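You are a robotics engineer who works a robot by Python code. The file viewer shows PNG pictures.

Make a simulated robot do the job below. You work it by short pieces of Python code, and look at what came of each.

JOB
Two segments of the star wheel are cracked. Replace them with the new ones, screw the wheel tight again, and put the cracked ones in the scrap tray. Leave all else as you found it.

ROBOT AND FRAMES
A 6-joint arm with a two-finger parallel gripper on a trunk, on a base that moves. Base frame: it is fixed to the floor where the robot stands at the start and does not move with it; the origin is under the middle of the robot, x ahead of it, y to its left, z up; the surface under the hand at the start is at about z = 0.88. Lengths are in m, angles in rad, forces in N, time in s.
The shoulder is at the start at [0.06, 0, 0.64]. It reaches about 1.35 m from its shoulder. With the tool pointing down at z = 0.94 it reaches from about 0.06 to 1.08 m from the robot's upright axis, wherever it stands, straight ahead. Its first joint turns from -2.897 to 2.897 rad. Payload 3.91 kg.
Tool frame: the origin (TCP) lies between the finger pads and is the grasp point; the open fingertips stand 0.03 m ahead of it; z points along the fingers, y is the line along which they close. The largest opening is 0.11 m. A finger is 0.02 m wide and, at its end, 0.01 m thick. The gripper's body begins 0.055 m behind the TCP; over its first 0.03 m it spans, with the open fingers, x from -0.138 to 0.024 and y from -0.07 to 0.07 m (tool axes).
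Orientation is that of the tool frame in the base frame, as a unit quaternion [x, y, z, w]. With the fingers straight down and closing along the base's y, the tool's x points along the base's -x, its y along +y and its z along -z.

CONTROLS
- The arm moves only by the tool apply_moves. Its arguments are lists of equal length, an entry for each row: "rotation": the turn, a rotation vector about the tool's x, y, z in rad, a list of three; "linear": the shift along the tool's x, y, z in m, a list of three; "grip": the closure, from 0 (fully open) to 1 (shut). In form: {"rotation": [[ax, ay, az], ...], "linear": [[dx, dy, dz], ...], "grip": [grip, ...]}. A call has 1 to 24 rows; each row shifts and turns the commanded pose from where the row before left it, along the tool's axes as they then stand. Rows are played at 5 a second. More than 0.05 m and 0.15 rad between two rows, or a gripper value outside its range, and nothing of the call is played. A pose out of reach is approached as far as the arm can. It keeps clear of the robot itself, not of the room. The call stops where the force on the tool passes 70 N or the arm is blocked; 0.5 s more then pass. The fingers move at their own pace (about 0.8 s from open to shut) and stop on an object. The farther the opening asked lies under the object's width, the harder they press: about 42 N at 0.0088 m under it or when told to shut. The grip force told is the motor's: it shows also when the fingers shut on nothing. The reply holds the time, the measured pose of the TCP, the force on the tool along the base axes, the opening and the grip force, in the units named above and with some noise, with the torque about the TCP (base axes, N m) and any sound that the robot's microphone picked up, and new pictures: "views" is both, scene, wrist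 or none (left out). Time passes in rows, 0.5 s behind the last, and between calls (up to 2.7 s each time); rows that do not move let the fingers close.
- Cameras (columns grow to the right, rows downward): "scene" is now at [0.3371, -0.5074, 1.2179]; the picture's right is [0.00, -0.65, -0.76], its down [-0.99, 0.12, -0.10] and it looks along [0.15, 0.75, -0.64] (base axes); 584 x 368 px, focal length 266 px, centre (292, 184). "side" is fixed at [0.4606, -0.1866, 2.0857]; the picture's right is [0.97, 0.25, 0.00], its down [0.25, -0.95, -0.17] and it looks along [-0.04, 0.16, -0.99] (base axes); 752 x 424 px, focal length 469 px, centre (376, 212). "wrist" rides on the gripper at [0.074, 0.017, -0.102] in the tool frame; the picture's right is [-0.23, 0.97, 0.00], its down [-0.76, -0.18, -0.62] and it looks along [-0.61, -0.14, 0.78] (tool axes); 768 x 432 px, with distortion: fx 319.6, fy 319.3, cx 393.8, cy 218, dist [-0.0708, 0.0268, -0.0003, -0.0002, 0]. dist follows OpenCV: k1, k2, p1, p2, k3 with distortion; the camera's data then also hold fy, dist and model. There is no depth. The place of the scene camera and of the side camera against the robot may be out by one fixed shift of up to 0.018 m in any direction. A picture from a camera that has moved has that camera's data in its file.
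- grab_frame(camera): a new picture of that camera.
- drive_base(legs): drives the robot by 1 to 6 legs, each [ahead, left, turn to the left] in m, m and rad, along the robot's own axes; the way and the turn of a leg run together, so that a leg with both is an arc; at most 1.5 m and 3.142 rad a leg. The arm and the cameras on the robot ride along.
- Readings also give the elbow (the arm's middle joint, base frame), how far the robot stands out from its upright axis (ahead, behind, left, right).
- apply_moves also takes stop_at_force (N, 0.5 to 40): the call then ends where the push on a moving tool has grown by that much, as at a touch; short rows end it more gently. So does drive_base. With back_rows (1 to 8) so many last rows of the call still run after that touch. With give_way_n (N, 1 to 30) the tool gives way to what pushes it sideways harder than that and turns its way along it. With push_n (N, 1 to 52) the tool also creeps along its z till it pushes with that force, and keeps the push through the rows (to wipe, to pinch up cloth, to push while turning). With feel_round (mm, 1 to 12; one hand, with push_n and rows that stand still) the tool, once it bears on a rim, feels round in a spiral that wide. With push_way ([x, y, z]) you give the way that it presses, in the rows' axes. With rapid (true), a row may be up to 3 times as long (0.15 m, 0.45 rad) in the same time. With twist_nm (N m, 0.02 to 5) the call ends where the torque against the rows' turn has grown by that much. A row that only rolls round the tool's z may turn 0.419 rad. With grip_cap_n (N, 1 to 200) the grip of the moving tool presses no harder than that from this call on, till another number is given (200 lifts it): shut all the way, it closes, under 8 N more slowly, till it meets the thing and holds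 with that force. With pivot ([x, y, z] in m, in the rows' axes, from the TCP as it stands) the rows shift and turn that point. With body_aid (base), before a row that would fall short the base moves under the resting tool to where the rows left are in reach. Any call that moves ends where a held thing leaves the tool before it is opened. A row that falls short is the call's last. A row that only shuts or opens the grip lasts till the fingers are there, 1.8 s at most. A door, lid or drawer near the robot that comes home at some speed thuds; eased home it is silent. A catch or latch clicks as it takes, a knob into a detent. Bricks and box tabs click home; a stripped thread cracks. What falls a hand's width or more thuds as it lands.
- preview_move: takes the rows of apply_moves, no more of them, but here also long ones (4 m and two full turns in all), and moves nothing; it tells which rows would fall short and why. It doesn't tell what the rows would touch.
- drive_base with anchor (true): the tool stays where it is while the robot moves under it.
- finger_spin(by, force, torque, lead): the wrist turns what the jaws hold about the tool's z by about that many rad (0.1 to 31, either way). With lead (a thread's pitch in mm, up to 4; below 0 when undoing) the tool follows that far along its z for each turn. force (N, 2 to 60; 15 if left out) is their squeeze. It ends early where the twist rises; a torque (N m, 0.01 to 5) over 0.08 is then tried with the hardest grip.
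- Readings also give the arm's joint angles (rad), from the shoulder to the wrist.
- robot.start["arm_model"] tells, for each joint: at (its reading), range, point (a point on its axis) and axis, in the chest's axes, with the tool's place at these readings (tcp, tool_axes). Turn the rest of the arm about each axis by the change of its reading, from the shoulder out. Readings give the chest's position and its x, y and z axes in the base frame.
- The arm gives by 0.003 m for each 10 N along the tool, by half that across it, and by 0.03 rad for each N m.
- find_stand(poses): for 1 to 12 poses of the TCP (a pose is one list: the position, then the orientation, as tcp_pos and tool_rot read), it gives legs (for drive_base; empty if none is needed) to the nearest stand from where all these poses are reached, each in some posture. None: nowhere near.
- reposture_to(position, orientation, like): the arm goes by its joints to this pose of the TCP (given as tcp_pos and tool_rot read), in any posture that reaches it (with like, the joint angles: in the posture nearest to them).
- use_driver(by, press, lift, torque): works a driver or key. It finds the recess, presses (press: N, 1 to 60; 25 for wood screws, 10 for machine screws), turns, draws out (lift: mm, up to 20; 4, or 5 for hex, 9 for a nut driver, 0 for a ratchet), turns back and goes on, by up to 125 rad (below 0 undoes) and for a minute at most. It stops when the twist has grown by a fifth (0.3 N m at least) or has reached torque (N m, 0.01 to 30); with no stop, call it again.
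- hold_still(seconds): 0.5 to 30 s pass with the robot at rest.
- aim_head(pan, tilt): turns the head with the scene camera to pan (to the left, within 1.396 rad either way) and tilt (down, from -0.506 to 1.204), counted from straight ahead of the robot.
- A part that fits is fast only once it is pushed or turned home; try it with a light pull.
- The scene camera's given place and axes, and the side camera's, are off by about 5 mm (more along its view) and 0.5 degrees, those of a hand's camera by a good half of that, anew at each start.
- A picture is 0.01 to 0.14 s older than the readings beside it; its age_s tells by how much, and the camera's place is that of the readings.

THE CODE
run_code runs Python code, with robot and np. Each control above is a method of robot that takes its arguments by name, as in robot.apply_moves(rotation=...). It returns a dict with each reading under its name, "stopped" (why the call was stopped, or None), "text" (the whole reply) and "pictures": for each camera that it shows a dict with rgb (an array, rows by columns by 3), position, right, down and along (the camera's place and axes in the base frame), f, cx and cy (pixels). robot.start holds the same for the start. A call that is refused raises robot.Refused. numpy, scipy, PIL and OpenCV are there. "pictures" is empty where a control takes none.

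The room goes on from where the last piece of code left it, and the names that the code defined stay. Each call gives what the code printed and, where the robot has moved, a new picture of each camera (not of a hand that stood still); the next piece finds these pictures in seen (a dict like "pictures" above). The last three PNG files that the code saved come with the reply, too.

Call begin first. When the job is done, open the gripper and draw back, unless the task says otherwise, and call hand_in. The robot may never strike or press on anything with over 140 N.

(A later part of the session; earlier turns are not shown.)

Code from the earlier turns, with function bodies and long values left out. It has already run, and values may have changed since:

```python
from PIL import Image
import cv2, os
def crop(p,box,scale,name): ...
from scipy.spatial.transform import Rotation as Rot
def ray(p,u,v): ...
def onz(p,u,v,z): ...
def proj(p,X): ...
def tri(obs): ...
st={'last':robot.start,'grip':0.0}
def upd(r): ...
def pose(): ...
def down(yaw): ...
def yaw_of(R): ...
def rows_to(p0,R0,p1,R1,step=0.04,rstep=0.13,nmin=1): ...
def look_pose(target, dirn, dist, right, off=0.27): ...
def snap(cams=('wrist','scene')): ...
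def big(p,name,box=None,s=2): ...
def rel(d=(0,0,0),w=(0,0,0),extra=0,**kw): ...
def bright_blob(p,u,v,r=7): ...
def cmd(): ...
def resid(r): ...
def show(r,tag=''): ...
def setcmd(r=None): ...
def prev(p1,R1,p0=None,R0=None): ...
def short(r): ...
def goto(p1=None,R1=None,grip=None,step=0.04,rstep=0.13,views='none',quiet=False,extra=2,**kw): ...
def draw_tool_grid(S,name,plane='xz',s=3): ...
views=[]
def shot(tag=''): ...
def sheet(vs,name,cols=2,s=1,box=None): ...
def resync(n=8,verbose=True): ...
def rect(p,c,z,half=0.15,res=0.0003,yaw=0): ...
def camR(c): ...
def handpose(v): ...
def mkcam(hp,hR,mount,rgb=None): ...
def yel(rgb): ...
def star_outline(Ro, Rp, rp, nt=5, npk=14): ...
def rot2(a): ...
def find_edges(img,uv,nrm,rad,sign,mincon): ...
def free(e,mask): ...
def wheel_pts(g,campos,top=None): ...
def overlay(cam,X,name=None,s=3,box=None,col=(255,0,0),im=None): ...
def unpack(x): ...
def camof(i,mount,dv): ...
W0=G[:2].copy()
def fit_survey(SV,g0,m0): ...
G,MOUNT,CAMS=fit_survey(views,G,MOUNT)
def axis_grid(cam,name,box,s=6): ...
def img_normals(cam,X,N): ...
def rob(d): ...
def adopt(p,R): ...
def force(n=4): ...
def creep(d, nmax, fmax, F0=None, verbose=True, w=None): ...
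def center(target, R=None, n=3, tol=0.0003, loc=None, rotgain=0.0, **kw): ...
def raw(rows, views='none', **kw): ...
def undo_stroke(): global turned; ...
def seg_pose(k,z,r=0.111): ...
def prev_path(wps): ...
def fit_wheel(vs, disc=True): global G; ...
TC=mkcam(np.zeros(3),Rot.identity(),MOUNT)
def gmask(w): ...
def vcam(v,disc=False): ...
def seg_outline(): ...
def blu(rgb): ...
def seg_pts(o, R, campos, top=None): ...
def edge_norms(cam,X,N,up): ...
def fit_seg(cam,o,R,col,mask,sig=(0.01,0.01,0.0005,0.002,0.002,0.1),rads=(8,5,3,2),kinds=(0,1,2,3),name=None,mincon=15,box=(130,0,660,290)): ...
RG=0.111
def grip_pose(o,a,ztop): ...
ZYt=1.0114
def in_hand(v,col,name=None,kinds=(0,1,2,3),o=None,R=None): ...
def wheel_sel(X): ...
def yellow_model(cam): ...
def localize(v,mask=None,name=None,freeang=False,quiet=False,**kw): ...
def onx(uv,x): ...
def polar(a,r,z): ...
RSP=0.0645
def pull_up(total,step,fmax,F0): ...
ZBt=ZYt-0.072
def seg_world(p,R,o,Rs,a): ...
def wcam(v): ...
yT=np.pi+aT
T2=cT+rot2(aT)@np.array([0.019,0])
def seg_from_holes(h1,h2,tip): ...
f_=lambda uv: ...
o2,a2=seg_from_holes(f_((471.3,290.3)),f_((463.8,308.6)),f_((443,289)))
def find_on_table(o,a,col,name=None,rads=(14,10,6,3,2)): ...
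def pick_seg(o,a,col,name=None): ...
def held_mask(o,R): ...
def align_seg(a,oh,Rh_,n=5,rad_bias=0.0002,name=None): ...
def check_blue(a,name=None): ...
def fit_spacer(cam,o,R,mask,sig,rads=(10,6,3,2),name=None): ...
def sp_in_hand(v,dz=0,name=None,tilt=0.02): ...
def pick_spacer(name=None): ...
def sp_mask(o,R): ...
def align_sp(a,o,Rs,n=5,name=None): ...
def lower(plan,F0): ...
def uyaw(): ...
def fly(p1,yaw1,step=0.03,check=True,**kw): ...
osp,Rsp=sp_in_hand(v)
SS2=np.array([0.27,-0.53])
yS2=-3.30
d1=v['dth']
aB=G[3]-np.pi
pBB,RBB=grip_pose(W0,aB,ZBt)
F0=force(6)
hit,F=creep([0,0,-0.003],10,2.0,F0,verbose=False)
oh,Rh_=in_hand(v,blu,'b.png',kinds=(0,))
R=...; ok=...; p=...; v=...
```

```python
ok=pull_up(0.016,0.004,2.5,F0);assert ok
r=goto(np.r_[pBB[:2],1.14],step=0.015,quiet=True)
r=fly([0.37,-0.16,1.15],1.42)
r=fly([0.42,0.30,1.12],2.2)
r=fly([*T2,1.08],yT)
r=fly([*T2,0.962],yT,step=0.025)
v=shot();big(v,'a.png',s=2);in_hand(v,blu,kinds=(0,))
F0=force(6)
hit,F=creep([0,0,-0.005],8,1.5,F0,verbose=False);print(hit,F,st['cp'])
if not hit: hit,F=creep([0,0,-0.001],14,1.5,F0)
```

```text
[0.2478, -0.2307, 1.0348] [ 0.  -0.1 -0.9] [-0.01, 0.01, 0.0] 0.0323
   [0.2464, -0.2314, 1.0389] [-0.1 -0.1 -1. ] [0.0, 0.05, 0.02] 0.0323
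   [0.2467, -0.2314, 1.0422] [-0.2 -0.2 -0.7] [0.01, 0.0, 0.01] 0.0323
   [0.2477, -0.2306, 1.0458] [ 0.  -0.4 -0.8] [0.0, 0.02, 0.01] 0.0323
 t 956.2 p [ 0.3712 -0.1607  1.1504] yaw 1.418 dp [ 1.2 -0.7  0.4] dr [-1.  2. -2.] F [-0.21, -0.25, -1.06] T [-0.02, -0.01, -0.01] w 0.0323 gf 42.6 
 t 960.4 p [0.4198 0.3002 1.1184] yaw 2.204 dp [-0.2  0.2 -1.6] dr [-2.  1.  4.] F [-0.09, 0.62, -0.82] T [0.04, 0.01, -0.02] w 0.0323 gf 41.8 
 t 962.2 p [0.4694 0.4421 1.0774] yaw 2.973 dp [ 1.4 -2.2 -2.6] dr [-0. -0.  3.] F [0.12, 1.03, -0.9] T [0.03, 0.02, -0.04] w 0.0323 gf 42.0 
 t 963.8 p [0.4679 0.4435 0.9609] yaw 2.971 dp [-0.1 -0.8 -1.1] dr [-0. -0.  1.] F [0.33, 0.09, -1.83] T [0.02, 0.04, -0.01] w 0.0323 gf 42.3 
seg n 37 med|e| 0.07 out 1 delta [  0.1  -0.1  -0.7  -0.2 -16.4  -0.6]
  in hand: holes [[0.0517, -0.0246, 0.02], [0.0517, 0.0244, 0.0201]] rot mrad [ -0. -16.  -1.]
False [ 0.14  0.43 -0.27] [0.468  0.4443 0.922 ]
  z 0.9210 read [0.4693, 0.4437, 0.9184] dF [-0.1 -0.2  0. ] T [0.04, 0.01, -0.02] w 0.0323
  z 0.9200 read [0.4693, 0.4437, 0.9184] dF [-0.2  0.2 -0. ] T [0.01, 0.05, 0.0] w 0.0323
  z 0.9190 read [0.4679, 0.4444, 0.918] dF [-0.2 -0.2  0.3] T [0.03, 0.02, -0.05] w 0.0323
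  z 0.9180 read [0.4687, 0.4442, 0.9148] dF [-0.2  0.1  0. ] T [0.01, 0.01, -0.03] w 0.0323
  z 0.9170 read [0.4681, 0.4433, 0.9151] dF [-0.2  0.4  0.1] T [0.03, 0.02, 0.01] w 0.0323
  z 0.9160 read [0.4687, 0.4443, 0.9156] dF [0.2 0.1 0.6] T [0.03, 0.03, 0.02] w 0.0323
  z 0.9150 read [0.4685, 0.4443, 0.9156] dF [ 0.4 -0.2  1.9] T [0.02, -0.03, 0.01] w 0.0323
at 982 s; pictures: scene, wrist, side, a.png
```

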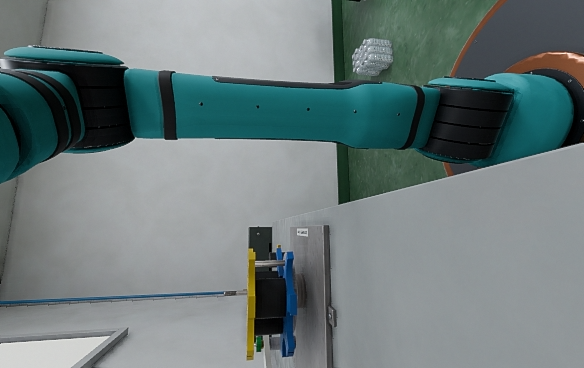

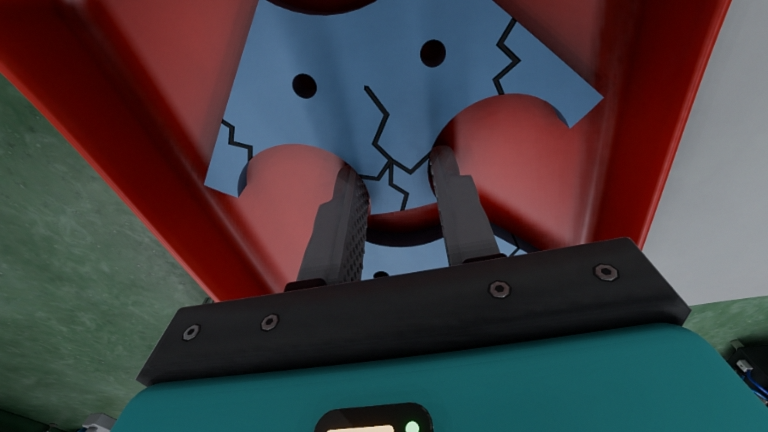

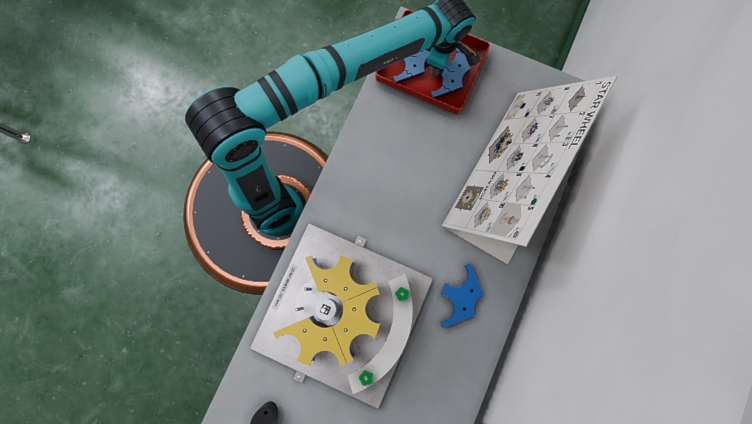

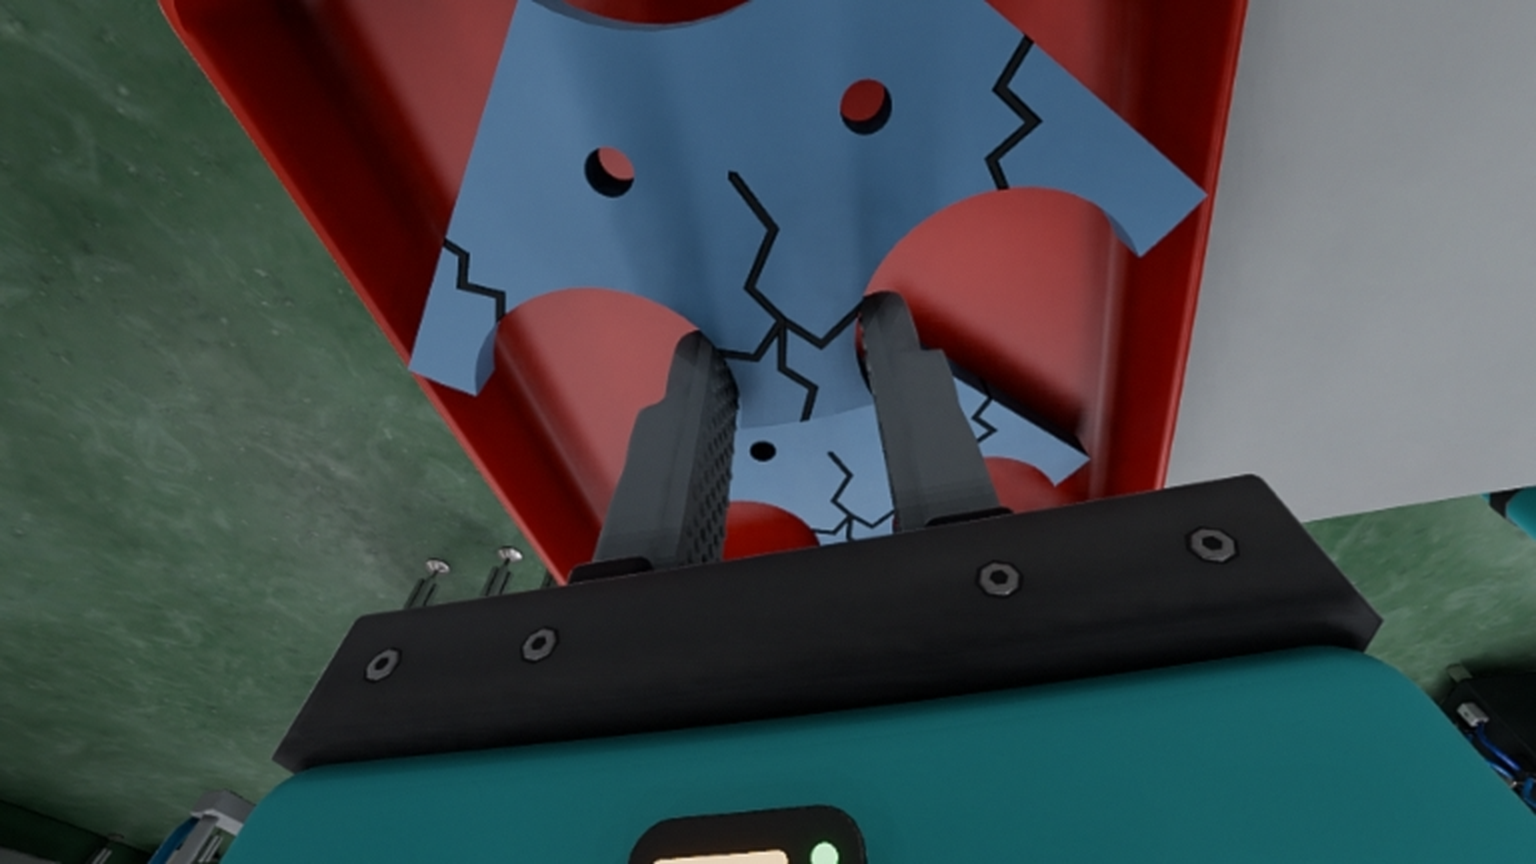

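```python
r=goto(cmd()[0]+[0,0,0.0005],quiet=True)
r=goto(grip=0.55,extra=3)
r=goto([*T2,0.97],step=0.015,quiet=True)
r=goto([*T2,1.10],quiet=True)
r=fly([0.40,0.20,1.14],1.6)
r=fly([0.40,-0.05,1.16],0.6)
r=upd(robot.aim_head(pan=-1.39,tilt=0.1));p,R=cmd();c=r['pictures']['scene'];print(R.inv().apply(c['position']-p))
y2=a2-np.pi
r=fly([0.47,-0.16,1.14],y2)
r=fly([0.57,-0.14,1.10],y2)
o2,a2=find_on_table(o2,a2,blu)
v=views[-1];cam=wcam(v)
im=rect(cam,[0.68,-0.14],0.88,0.22,0.0005,0).copy()
for k in range(-4,5):
    q=440+k*100;cv2.line(im,(q,0),(q,879),(255,255,255),1);cv2.line(im,(0,q),(879,q),(255,255,255),1)
Image.fromarray(im).save('a.png')
```

```text
t 984.0 p [0.4683 0.4445 0.9152] yaw 2.971 dp [ 0.3  0.2 -0.3] dr [-2.  0.  1.] F [-0.04, -0.28, -0.1] T [0.0, -0.02, -0.01] w 0.0493 gf 0.0 
 t 989.5 p [0.4003 0.1979 1.1387] yaw 1.599 dp [ 0.3 -2.1 -1.3] dr [ 4.  4. -1.] F [0.37, -0.94, 0.19] T [0.0, 0.04, -0.03] w 0.0493 gf 0.1 
 t 992.0 p [ 0.4019 -0.0514  1.1577] yaw 0.601 dp [ 1.9 -1.4 -2.3] dr [0. 0. 1.] F [-0.07, -0.9, 0.05] T [-0.04, 0.01, -0.02] w 0.0493 gf 0.0 
[-0.0988 -0.1142 -0.1075]
 t 997.2 p [ 0.4691 -0.1623  1.1397] yaw -0.172 dp [-0.9 -2.3 -0.3] dr [-4.  2. -3.] F [-0.08, -0.34, 0.03] T [-0.01, 0.01, 0.02] w 0.0493 gf 0.1 
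 t 998.6 p [ 0.5707 -0.1414  1.0986] yaw -0.170 dp [ 0.7 -1.4 -1.4] dr [-4.  2. -1.] F [0.74, 0.32, 0.22] T [0.0, 0.02, 0.03] w 0.0493 gf 0.0 
seg n 92 med|e| 0.13 out 2 delta [-0.9  1.8 -2.8 -0.4 -0.3  2.1]
   [ 0.7414 -0.1521  0.889 ] [-0.0004 -0.0003  2.9742]
at 999 s; pictures: scene, wrist, side, a.png
```

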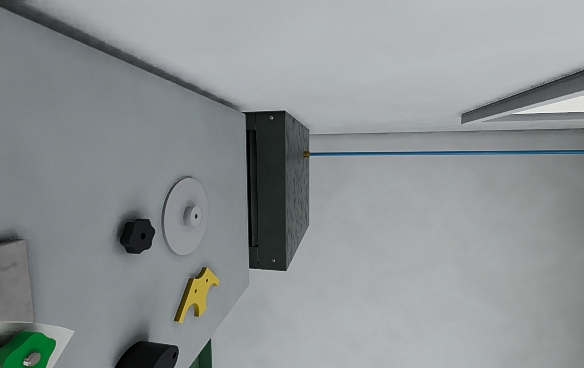

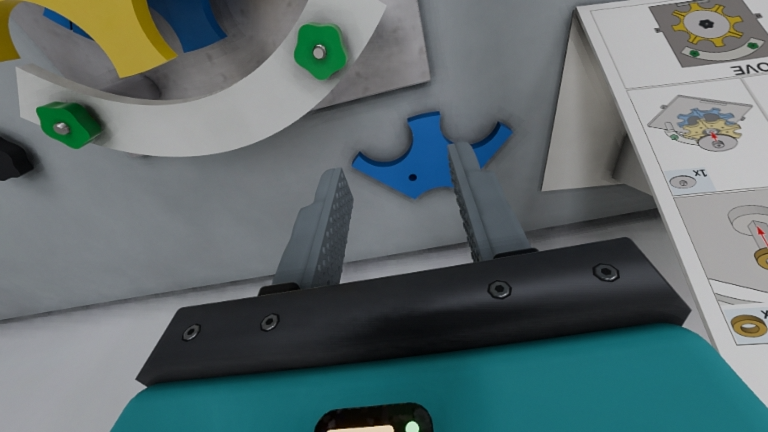

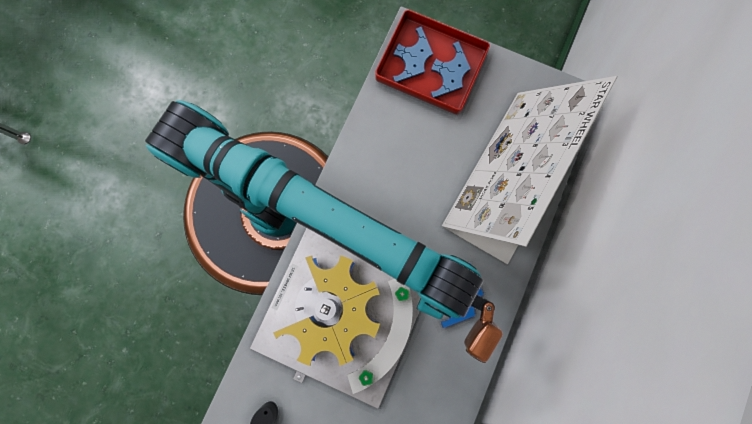

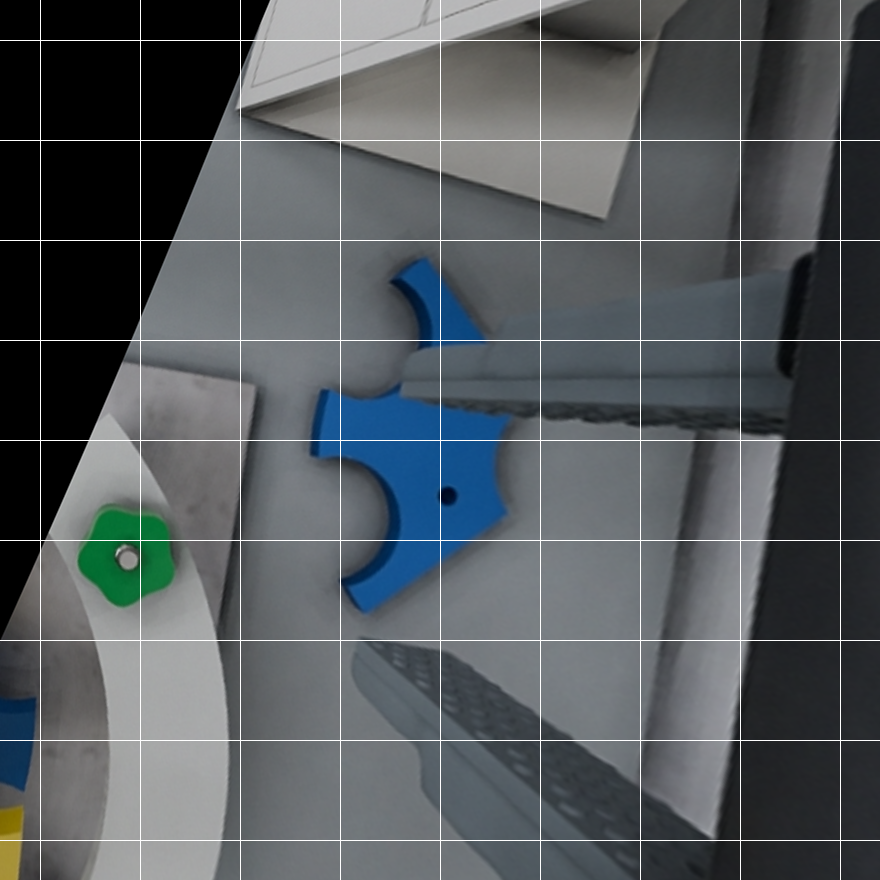

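```python
def rev_pose(o,a): return np.r_[o+RG*np.array([np.cos(a),np.sin(a)]),0.912],down(a-np.pi)
p2,R2=rev_pose(o2,a2);print(p2,prev_path([(p2+[0,0,0.15],R2),(p2,R2)]))
r=goto(p2+[0,0,0.15],R2,step=0.02)
r=goto(p2+[0,0,0.06],R2,step=0.015,stop_at_force=6)
assert not r['stopped']
o2,a2=find_on_table(o2,a2,blu,rads=(8,5,3,2));p2,R2=rev_pose(o2,a2)
r=goto(p2+[0,0,0.018],R2,step=0.01,stop_at_force=6);assert not r['stopped']
RREV=Rot.from_matrix(np.diag([1.,-1,-1]))
def rev_fit(dz,name=None):
    v=shot();cam=dict(TC);cam['rgb']=v['rgb']
    o,R=fit_seg(cam,np.array([-RG,0,0.0195+dz]),RREV,blu,gmask(v['w']),sig=(0.003,0.003,0.001,0.005,0.005,0.05),rads=(6,4,3,2),name=name,box=(130,60,660,310))
    e=o+R.apply([RG,0,0]);ea=(RREV.inv()*R).as_rotvec()[2];print('  grip point',e*1000,ea);return e,ea
e,ea=rev_fit(0.018,'a.png')
```

```text
[ 0.632  -0.1336  0.912 ] (2, 'every row is in reach')
 t 1000.4 p [ 0.6321 -0.134   1.0597] yaw -0.172 dp [ 0.1 -0.4 -2.3] dr [-4.  2. -5.] F [0.5, 0.23, -0.49] T [0.0, -0.02, 0.01] w 0.0493 gf 0.0 
 t 1004.6 p [ 0.6325 -0.1344  0.9702] yaw -0.172 dp [ 0.5 -0.8 -1.8] dr [-4.  2. -5.] F [0.22, -0.28, -0.4] T [0.02, -0.01, 0.04] w 0.0493 gf 0.0 
seg n 81 med|e| 0.14 out 0 delta [ 1.4 -1.  -0.1 -0.9  0.3 -1.6]
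   [ 0.7401 -0.151   0.8917] [-0.0009  0.0003  2.9726]
 t 1007.5 p [ 0.6319 -0.1338  0.9273] yaw -0.172 dp [ 1.2 -1.5 -2.7] dr [-4.  2. -3.] F [0.25, 0.02, -0.03] T [-0.04, 0.0, 0.03] w 0.0493 gf 0.0 
seg n 53 med|e| 0.13 out 2 delta [ 0.1 -0.3  0.6 -2.4 -1.   5.4]
  grip point [ 0.0833  0.1366 36.9163] 0.00539608232017903
at 1008 s; pictures: scene, wrist, side, a.png
```

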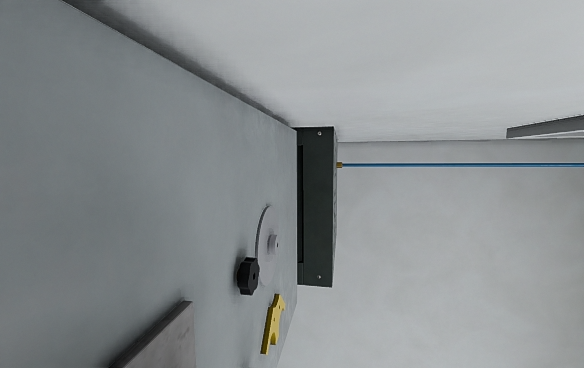

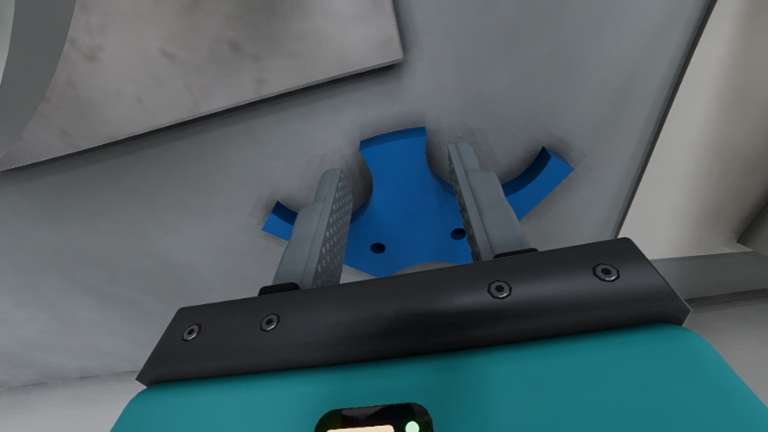

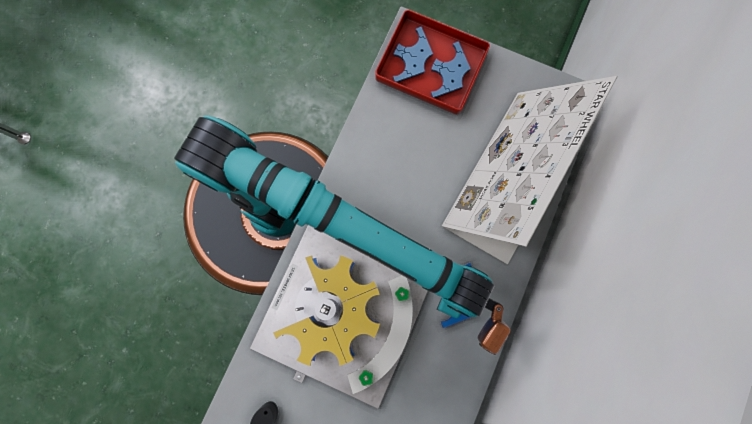

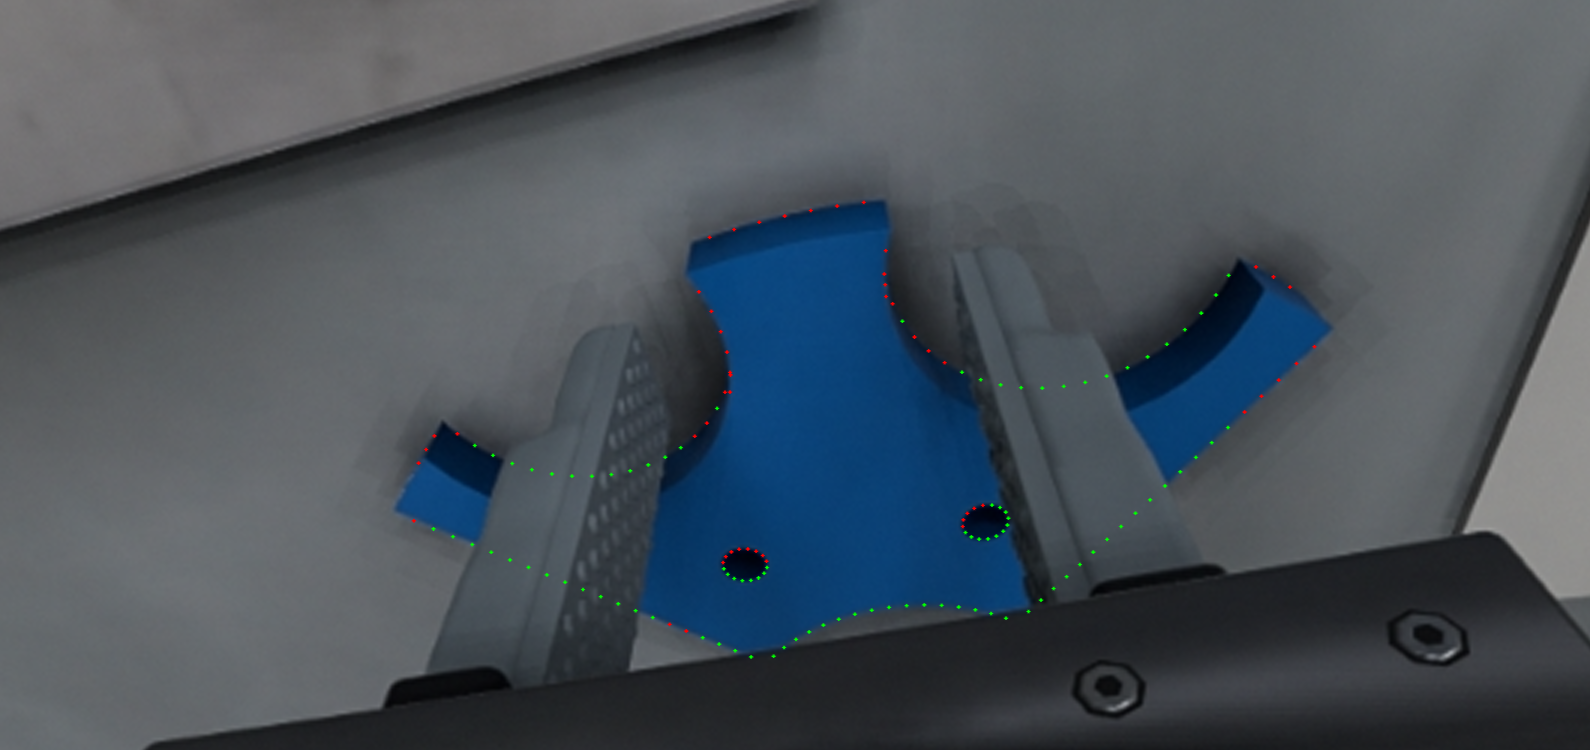

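```python
F0=force(6)
hit,F=creep([0,0,-0.0042],4,2.0,F0,verbose=False);print(hit,F,st['cp'])
if hit: goto(cmd()[0]+[0,0,0.0015],quiet=True)
goto(grip=0.67,extra=2,quiet=True);r=goto(grip=1.0,extra=6)
ok=pull_up(0.006,0.003,5,F0);assert ok
r=goto(np.r_[cmd()[0][:2],1.13],step=0.015)
r=fly([0.42,-0.12,1.14],a2-np.pi)
NS=np.array([0.42,0.17])
r=fly([*NS,1.14],-1.72)
r=fly([*NS,0.918],-1.72,step=0.025)
hit,F=creep([0,0,-0.001],12,1.5);assert hit
r=goto(cmd()[0]+[0,0,0.001],quiet=True)
r=goto(grip=0.55,extra=3)
r=goto([*NS,0.95],step=0.015,quiet=True)
r=goto([*NS,1.12],quiet=True)
r=fly([0.38,0.10,1.15],-1.0)
r=upd(robot.aim_head(pan=1.39,tilt=-0.154))
aN=np.pi-1.72;oN=NS-RG*np.array([np.cos(aN),np.sin(aN)])
r=fly([0.38,0.10,1.15],aN)
r=fly([*NS,0.98],aN,step=0.025)
oN,aN=find_on_table(oN,aN,blu,'a.png')
```

```text
False [ 0.46  0.14 -0.19] [ 0.6307 -0.1323  0.9132]
 t 1016.5 p [ 0.6313 -0.1331  0.9125] yaw -0.172 dp [ 0.6 -0.8 -0.7] dr [-2.  4. -3.] F [0.04, 0.04, 0.43] T [0.0, 0.02, 0.05] w 0.0321 gf 41.4 
   [0.6308, -0.1336, 0.9136] [ 0.4  0.1 -0.4] [-0.01, 0.04, 0.0] 0.0321
   [0.6306, -0.1329, 0.9162] [ 0.2  0.  -0.7] [0.01, 0.05, -0.04] 0.0321
 t 1022.3 p [ 0.6313 -0.1343  1.1276] yaw -0.172 dp [ 0.6 -2.  -2.4] dr [ 0.  4. -3.] F [0.36, -0.03, -0.36] T [0.0, 0.03, 0.0] w 0.032 gf 42.0 
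 t 1024.4 p [ 0.4198 -0.1211  1.1393] yaw -0.172 dp [-0.2 -1.1 -0.7] dr [-1.  6. -3.] F [-1.04, 0.16, -1.51] T [0.03, 0.07, 0.02] w 0.032 gf 42.5 
 t 1027.9 p [0.4206 0.1701 1.1408] yaw -1.721 dp [0.6 0.1 0.8] dr [ 3. -3. -1.] F [-0.35, 1.43, -0.76] T [-0.02, 0.01, -0.05] w 0.032 gf 42.5 
 t 1030.2 p [0.4199 0.1683 0.917 ] yaw -1.721 dp [-0.1 -1.7 -1. ] dr [ 3. -3. -1.] F [0.29, 0.01, -1.7] T [0.01, 0.02, -0.01] w 0.0321 gf 42.5 
  z 0.9170 read [0.42, 0.1683, 0.9172] dF [ 0.1 -0.  -0.1] T [0.05, 0.0, 0.01] w 0.0321
  z 0.9160 read [0.4208, 0.1701, 0.9141] dF [ 0.   0.1 -0.2] T [0.02, -0.03, -0.04] w 0.0321
  z 0.9150 read [0.4194, 0.1692, 0.9149] dF [0.1 0.1 0.1] T [0.06, 0.01, -0.01] w 0.0321
  z 0.9140 read [0.4194, 0.1692, 0.915] dF [-0.2 -0.1 -0.2] T [0.03, 0.01, 0.0] w 0.0321
  z 0.9130 read [0.4204, 0.1703, 0.9126] dF [ 0.1  0.1 -0.2] T [0.03, 0.01, 0.0] w 0.0321
  z 0.9120 read [0.4208, 0.1698, 0.911] dF [0.  0.3 0.7] T [0.03, -0.01, 0.03] w 0.0321
  z 0.9110 read [0.4207, 0.17, 0.9108] dF [ 0.2 -0.4  3.3] T [-0.09, 0.09, 0.0] w 0.0321
 t 1041.0 p [0.4204 0.1696 0.911 ] yaw -1.718 dp [ 0.4 -0.4 -1. ] dr [-2. -1.  2.] F [0.04, 0.11, 0.25] T [0.0, 0.04, 0.01] w 0.0494 gf 0.1 
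 t 1045.3 p [0.3813 0.1    1.1489] yaw -1.003 dp [ 1.3  0.  -1.1] dr [ 0.  4. -3.] F [-0.32, -0.53, 0.09] T [-0.02, -0.01, 0.0] w 0.0494 gf 0.0 
 t 1053.2 p [0.3797 0.0992 1.1492] yaw 1.425 dp [-0.3 -0.8 -0.8] dr [0. 3. 3.] F [-0.21, 0.1, -0.01] T [0.02, 0.01, 0.03] w 0.0494 gf 0.1 
 t 1055.2 p [0.4206 0.1702 0.9802] yaw 1.424 dp [0.6 0.2 0.2] dr [-1.  2.  2.] F [0.04, 1.21, -0.76] T [-0.03, 0.0, 0.02] w 0.0494 gf 0.1 
seg n 106 med|e| 0.07 out 1 delta [-0.2 -0.7 -1.1  0.8  0.   4.4]
   [0.4045 0.0599 0.8907] [0.0008 0.     1.426 ]
at 1056 s; pictures: scene, wrist, side, a.png
```

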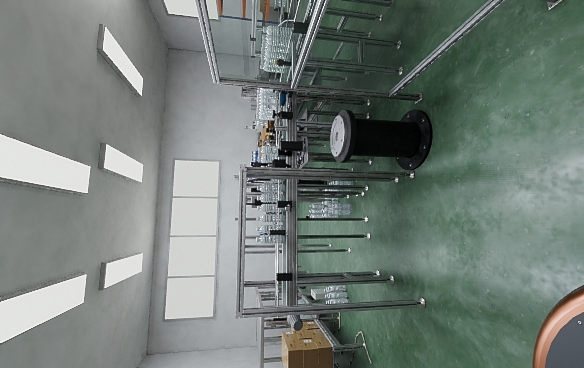

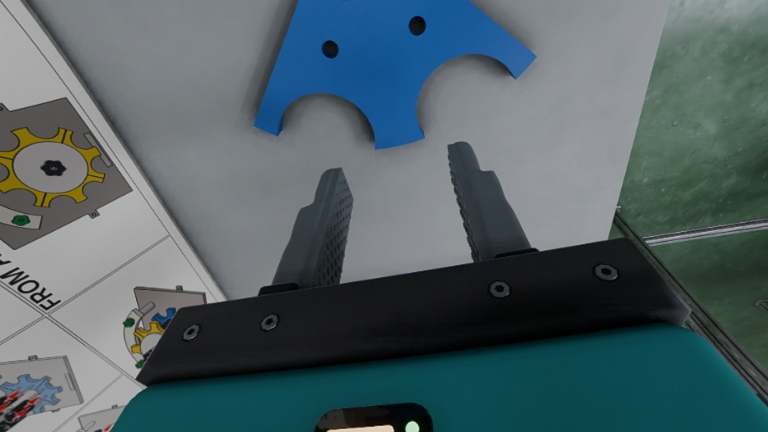

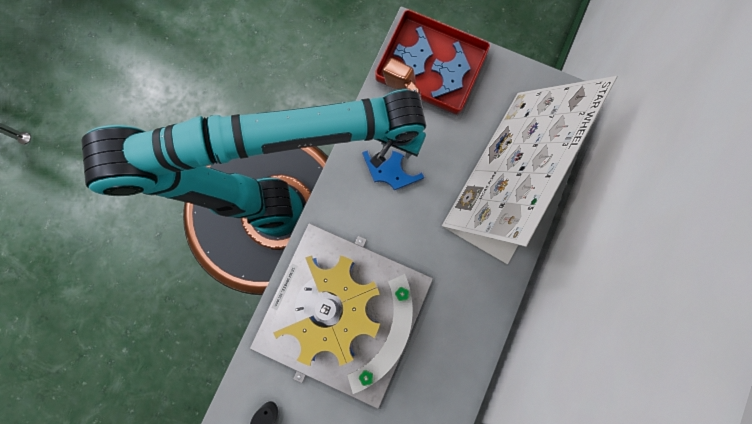

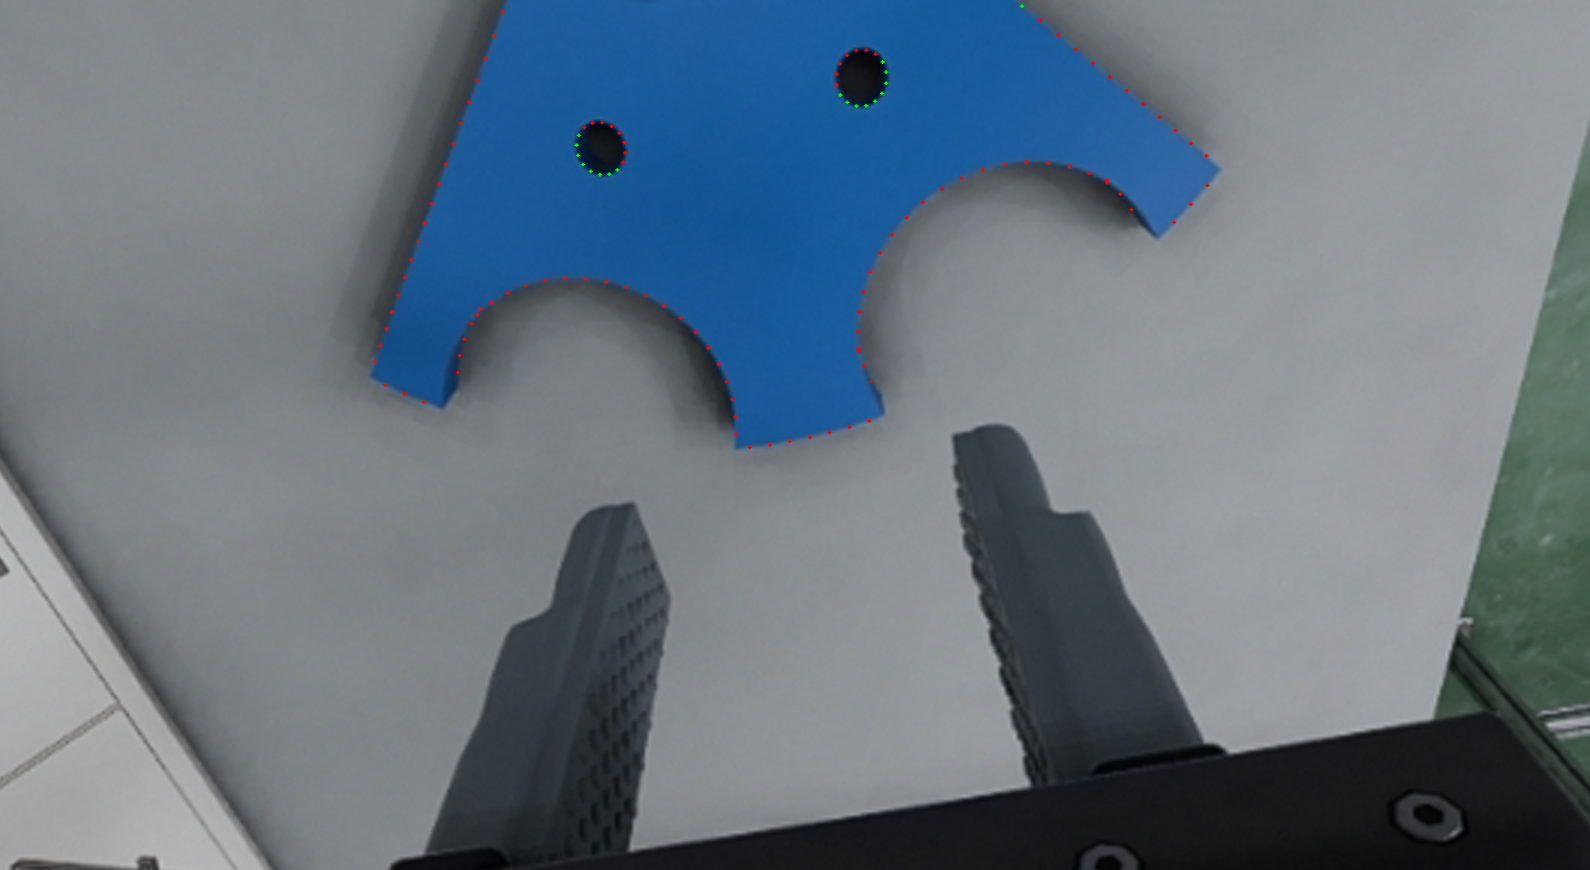

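```python
oh,Rh_=pick_seg(oN,aN,blu)
G[3]+=0.003;aA=G[3]+np.pi/2;aB=G[3]-np.pi;pYB,RYB=grip_pose(W0,aB,ZYt)
r=goto(np.r_[cmd()[0][:2],1.15],step=0.025,quiet=True)
r=fly([0.37,-0.18,1.15],1.0)
r=fly([0.33,-0.26,1.15],-2.0)
r=fly(np.r_[pYB[:2],1.13],aB)
r=goto(np.r_[pYB[:2],1.0485],RYB,step=0.01)
v=shot();in_hand(v,blu,kinds=(0,3))
print(align_seg(aB,oh,Rh_,name='a.png'))
```

```text
seg n 111 med|e| 0.10 out 2 delta [-0.6 -1.  -1.8 -1.1 -4.   4.1]
  in hand: holes [[0.0524, -0.0256, 0.0369], [0.0526, 0.0234, 0.0369]] rot mrad [-1. -4.  4.]
  grip point in tool [ 0.6 -0.9 36.7] yaw err 0.0041
seg n 112 med|e| 0.10 out 3 delta [ 0.1  1.1 -1.9 -1.9 -3.5 -4.5]
  in hand: holes [[0.0519, -0.0233, 0.0369], [0.0516, 0.0257, 0.037]] rot mrad [-2. -4. -5.]
  grip point in tool [-0.1  1.  36.8] yaw err -0.0045
  down False [ 0.2  0.2 -0.3] [0.4203 0.1693 0.9102]
 t 1067.9 p [0.4203 0.1683 0.9107] yaw 1.421 dp [-0.  -1.   0.5] dr [-1.  4. -5.] F [-0.04, -0.02, -0.15] T [-0.06, -0.02, -0.01] w 0.0323 gf 42.1 
   [0.4211, 0.1681, 0.9132] [ 0.   0.3 -0.8] [0.04, -0.01, 0.03] 0.0323
   [0.4198, 0.1699, 0.9171] [-0.1  0.4 -1.2] [0.02, 0.01, -0.01] 0.0323
seg n 101 med|e| 0.18 out 2 delta [ 0.3 -0.2 -0.8 -2.2 -1.8  1.3]
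  in hand: holes [[0.0516, -0.0247, 0.0198], [0.0516, 0.0243, 0.0199]] rot mrad [-2. -2.  1.]
 t 1077.1 p [ 0.3704 -0.1793  1.1479] yaw 1.002 dp [ 0.4  0.7 -2.1] dr [-1.  2.  2.] F [-0.69, -1.29, -0.88] T [0.04, -0.01, 0.03] w 0.0323 gf 41.4 
 t 1083.8 p [ 0.3305 -0.2602  1.1499] yaw -1.998 dp [ 0.5 -0.2 -0.1] dr [-3.  1.  2.] F [-0.36, 0.18, -0.73] T [-0.03, 0.0, 0.02] w 0.0323 gf 42.2 
 t 1086.8 p [ 0.2457 -0.2307  1.1299] yaw 3.016 dp [-0.6  0.1 -0.1] dr [0. 2. 4.] F [-0.05, 0.03, -1.05] T [-0.01, 0.05, 0.01] w 0.0323 gf 41.7 
 t 1089.2 p [ 0.2456 -0.2313  1.0477] yaw 3.016 dp [-0.7 -0.5 -0.8] dr [0. 2. 4.] F [-0.64, -0.15, -1.61] T [0.04, 0.03, 0.01] w 0.0323 gf 42.2 
seg n 59 med|e| 0.19 out 1 delta [ 0.1 -0.1 -0.6 -4.2 -8.8 -0.6]
  in hand: holes [[0.0518, -0.0246, 0.0197], [0.0518, 0.0244, 0.0199]] rot mrad [-4. -9. -1.]
loc n 38 e 0.08 true-cmd [-0.18  0.42 -0.78] [-0.1  0.9  4.8] vs readings [ 0.3  0.  -0.2  0.1 -0.8  0.  -1.8]
  holes off (radial,tang) mm [ 0.52 -0.8 ] top z 1.0278 rot mrad [-2.  -2.7  7. ]
loc n 40 e 0.10 true-cmd [ 0.26 -0.   -0.68] [-0.7  2.6  2.8] vs readings [-0.1  0.  -0.5  0.1 -0.7  0.  -0.7]
  holes off (radial,tang) mm [-0.2   0.29] top z 1.0278 rot mrad [-1.2 -4.3 -1.1]
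loc n 40 e 0.10 true-cmd [ 0.55 -0.27 -0.67] [-0.8  2.6  2.8] vs readings [-0.1  0.  -0.6  0.1 -0.7  0.  -0.8]
  holes off (radial,tang) mm [-0.2  0.3] top z 1.0279 rot mrad [-1.1 -4.3 -1.1]
loc n 39 e 0.12 true-cmd [ 0.55 -0.18 -0.56] [-0.8  2.6  2.8] vs readings [-0.1  0.  -0.6  0.2 -0.7 -0.  -0.8]
  holes off (radial,tang) mm [ 0.13 -0.04] top z 1.0280 rot mrad [-1.2 -4.3 -1.1]
True
at 1094 s; pictures: scene, wrist, side, a.png
```

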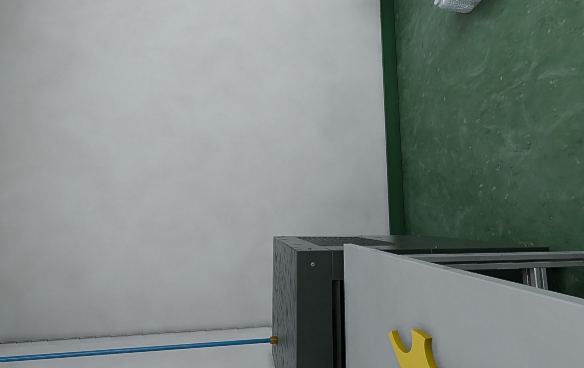

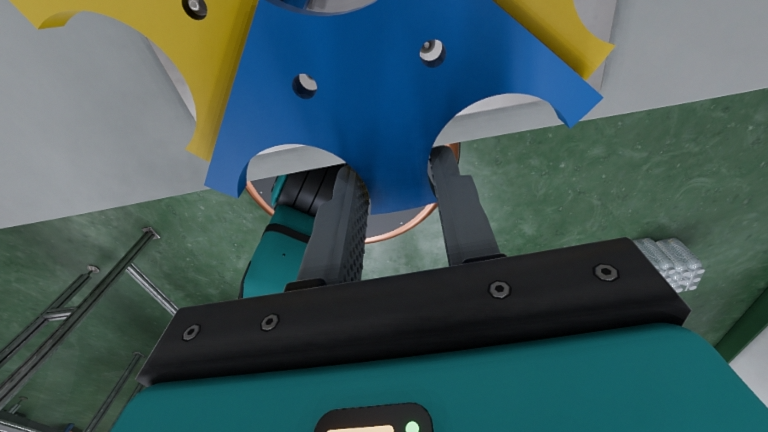

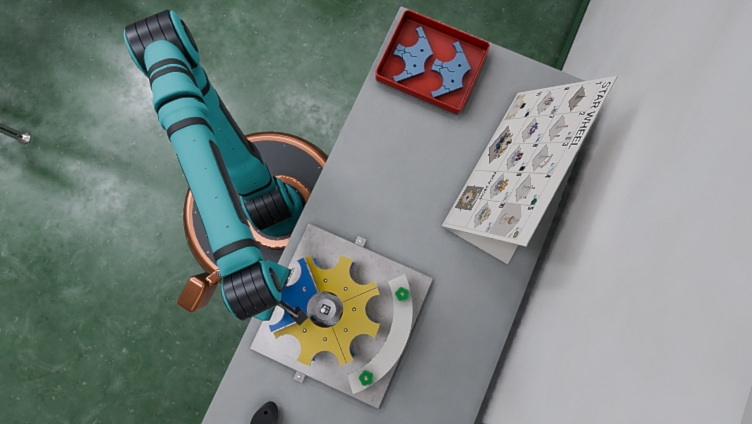

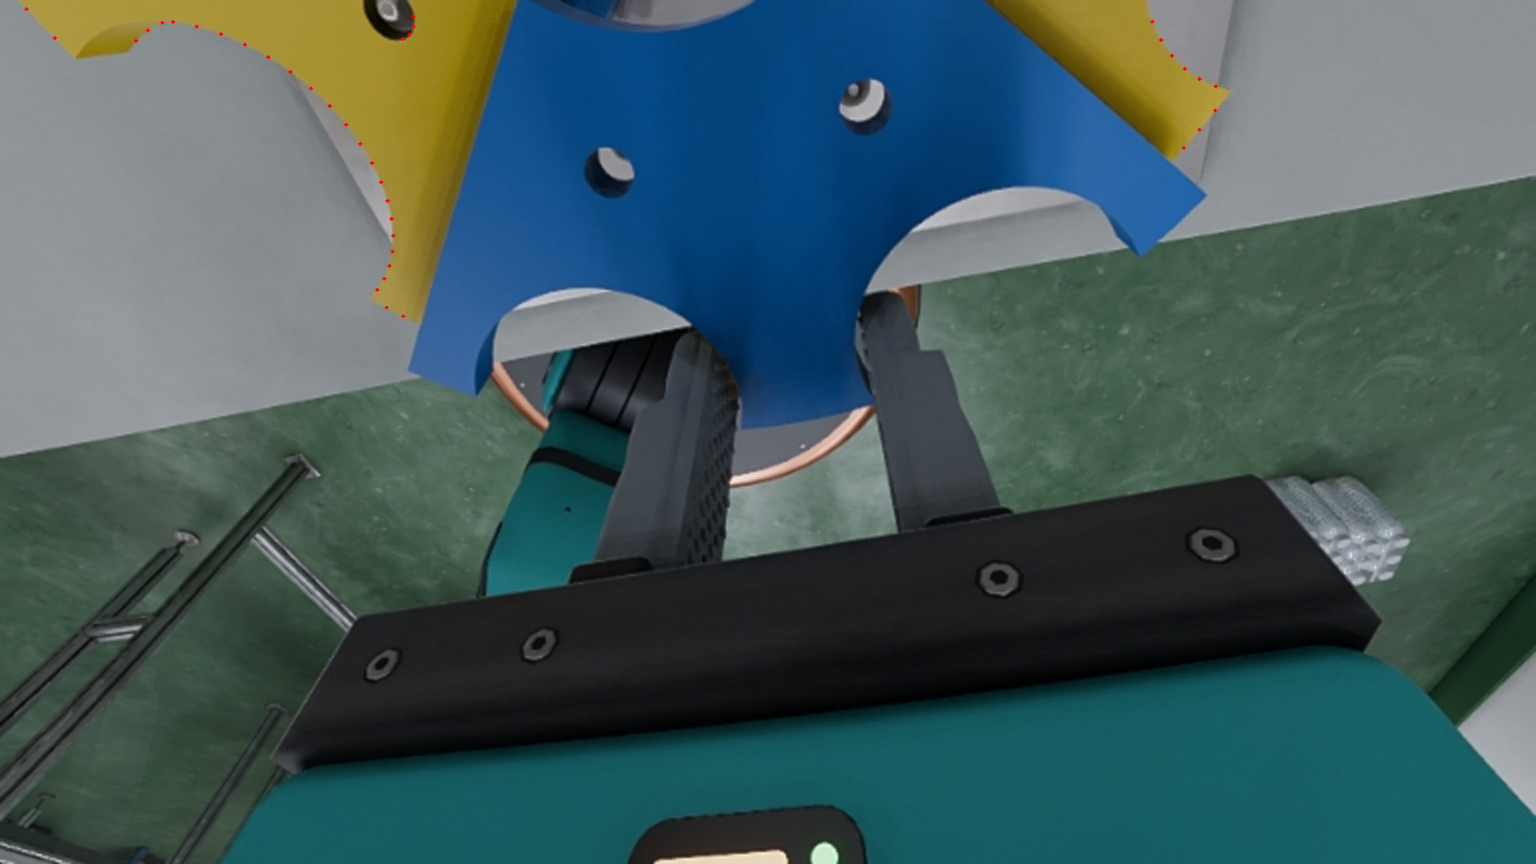

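```python
F0=force(8)
hit=lower([(0.0015,12,2.5),(0.004,14,3.5),(0.0015,8,3.0),(0.001,10,3.0)],F0);print(hit)
v=shot();big(v,'a.png',s=2);p,R=localize(v,mask=held_mask(oh,Rh_),freeang=True);seg_world(p,R,*in_hand(v,blu,kinds=(0,)),aB)
```

```text
z 1.0470 read [0.2457, -0.2314, 1.046] dF [0.  0.2 0.1] T [0.01, 0.01, 0.0] w 0.0323
  z 1.0455 read [0.2459, -0.2326, 1.0457] dF [ 0.1 -0.  -0.3] T [0.0, 0.02, 0.02] w 0.0323
  z 1.0440 read [0.2456, -0.2319, 1.0423] dF [ 0.  -0.4  0. ] T [0.0, 0.01, 0.04] w 0.0323
  z 1.0425 read [0.2459, -0.2305, 1.0404] dF [ 0.   0.1 -0.3] T [0.02, 0.04, 0.04] w 0.0323
  z 1.0410 read [0.2455, -0.2302, 1.0401] dF [-0.1 -0.4 -0.1] T [0.0, 0.02, 0.03] w 0.0323
  z 1.0395 read [0.2462, -0.2305, 1.0387] dF [ 0.   0.4 -0.1] T [-0.02, 0.04, -0.01] w 0.0323
  z 1.0380 read [0.2463, -0.2311, 1.0357] dF [0.6 1.4 0.4] T [0.06, 0.0, 0.06] w 0.0323
  z 1.0365 read [0.2462, -0.2312, 1.0353] dF [0.  0.3 0. ] T [0.02, 0.01, 0.0] w 0.0323
  z 1.0350 read [0.2467, -0.2312, 1.0334] dF [1.  0.9 0.6] T [0.01, -0.08, 0.06] w 0.0323
  z 1.0335 read [0.2462, -0.2318, 1.0338] dF [1.8 0.7 0.4] T [0.04, -0.01, 0.06] w 0.0323
  z 1.0320 read [0.2455, -0.2318, 1.0313] dF [ 1.4 -0.5  0.2] T [0.01, -0.02, -0.03] w 0.0323
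  z 1.0305 read [0.2467, -0.2319, 1.0296] dF [1.3 0.  0.4] T [-0.01, -0.04, 0.01] w 0.0323
  z 1.0265 read [0.2459, -0.2311, 1.0265] dF [ 1.3 -0.   0.2] T [-0.01, -0.08, -0.02] w 0.0323
  z 1.0225 read [0.2467, -0.2322, 1.0222] dF [ 0.   0.2 -0.3] T [0.02, 0.04, 0.0] w 0.0323
  z 1.0185 read [0.2462, -0.2318, 1.0182] dF [ 0.4  1.  -0.1] T [0.02, 0.04, 0.03] w 0.0323
  z 1.0145 read [0.2462, -0.2306, 1.0146] dF [1.1 0.  0. ] T [-0.02, 0.02, -0.02] w 0.0323
  z 1.0105 read [0.2464, -0.2324, 1.0105] dF [2.  0.6 0.7] T [0.04, -0.05, 0.0] w 0.0323
  z 1.0065 read [0.2453, -0.2315, 1.0049] dF [1.4 0.3 0.2] T [0.01, -0.03, 0.03] w 0.0323
  z 1.0025 read [0.247, -0.2307, 1.0008] dF [ 1.4 -0.4  0.4] T [-0.01, -0.02, -0.05] w 0.0323
  z 0.9985 read [0.2448, -0.2315, 0.9979] dF [1.8 0.6 0.1] T [0.02, -0.04, 0.05] w 0.0323
  z 0.9945 read [0.2464, -0.2314, 0.9947] dF [ 1.4 -0.2  0.2] T [-0.01, -0.04, -0.09] w 0.0323
  z 0.9905 read [0.2459, -0.2303, 0.9911] dF [ 1.6 -0.3  0.3] T [-0.03, 0.01, -0.03] w 0.0323
  z 0.9865 read [0.2465, -0.2305, 0.9853] dF [ 1.3 -0.   0.2] T [0.01, -0.02, -0.06] w 0.0323
  z 0.9825 read [0.2454, -0.2308, 0.9799] dF [-0.   0.6  0.1] T [0.02, 0.0, -0.05] w 0.0323
  z 0.9785 read [0.2462, -0.2315, 0.9789] dF [1.2 0.6 0.9] T [0.05, -0.04, 0.06] w 0.0323
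  z 0.9745 read [0.2458, -0.2317, 0.9744] dF [1.5 0.  0.4] T [-0.03, -0.05, -0.07] w 0.0323
  z 0.9730 read [0.2457, -0.2313, 0.9735] dF [1.8 0.9 0.8] T [0.05, -0.07, 0.0] w 0.0323
  z 0.9715 read [0.2467, -0.2317, 0.9716] dF [ 1.5 -0.4  0.6] T [0.03, -0.03, -0.02] w 0.0323
  z 0.9700 read [0.2459, -0.2303, 0.9696] dF [1.5 0.  0.4] T [0.01, -0.03, -0.03] w 0.0323
  z 0.9685 read [0.2463, -0.2311, 0.9685] dF [1.9 0.1 0.4] T [-0.02, -0.06, -0.02] w 0.0323
  z 0.9670 read [0.2464, -0.2304, 0.9663] dF [ 1.7 -0.5  0.4] T [-0.03, 0.02, -0.02] w 0.0323
  z 0.9655 read [0.246, -0.2309, 0.9647] dF [1.8 0.5 0.4] T [0.06, -0.05, -0.02] w 0.0323
  z 0.9640 read [0.2455, -0.2312, 0.9639] dF [1.7 2.1 1.4] T [0.04, -0.08, 0.11] w 0.0323
True
loc n 44 e 0.21 true-cmd [-0.28 -0.52 -0.35] [-0.6 -1.8  4.8] vs readings [ 0.1  0.2 -0.1 -0.9 -1.   0.1  1.8]
seg n 33 med|e| 0.10 out 1 delta [-0.1 -0.3 -0.4  2.9 -5.4  0.1]
  in hand: holes [[0.052, -0.0248, 0.0196], [0.052, 0.0242, 0.0194]] rot mrad [ 3. -5.  0.]
  holes off (radial,tang) mm [0.43 0.15] top z 0.9443 rot mrad [ 3.3 -3.6 -0.8]
at 1133 s; pictures: scene, wrist, side, a.png
```

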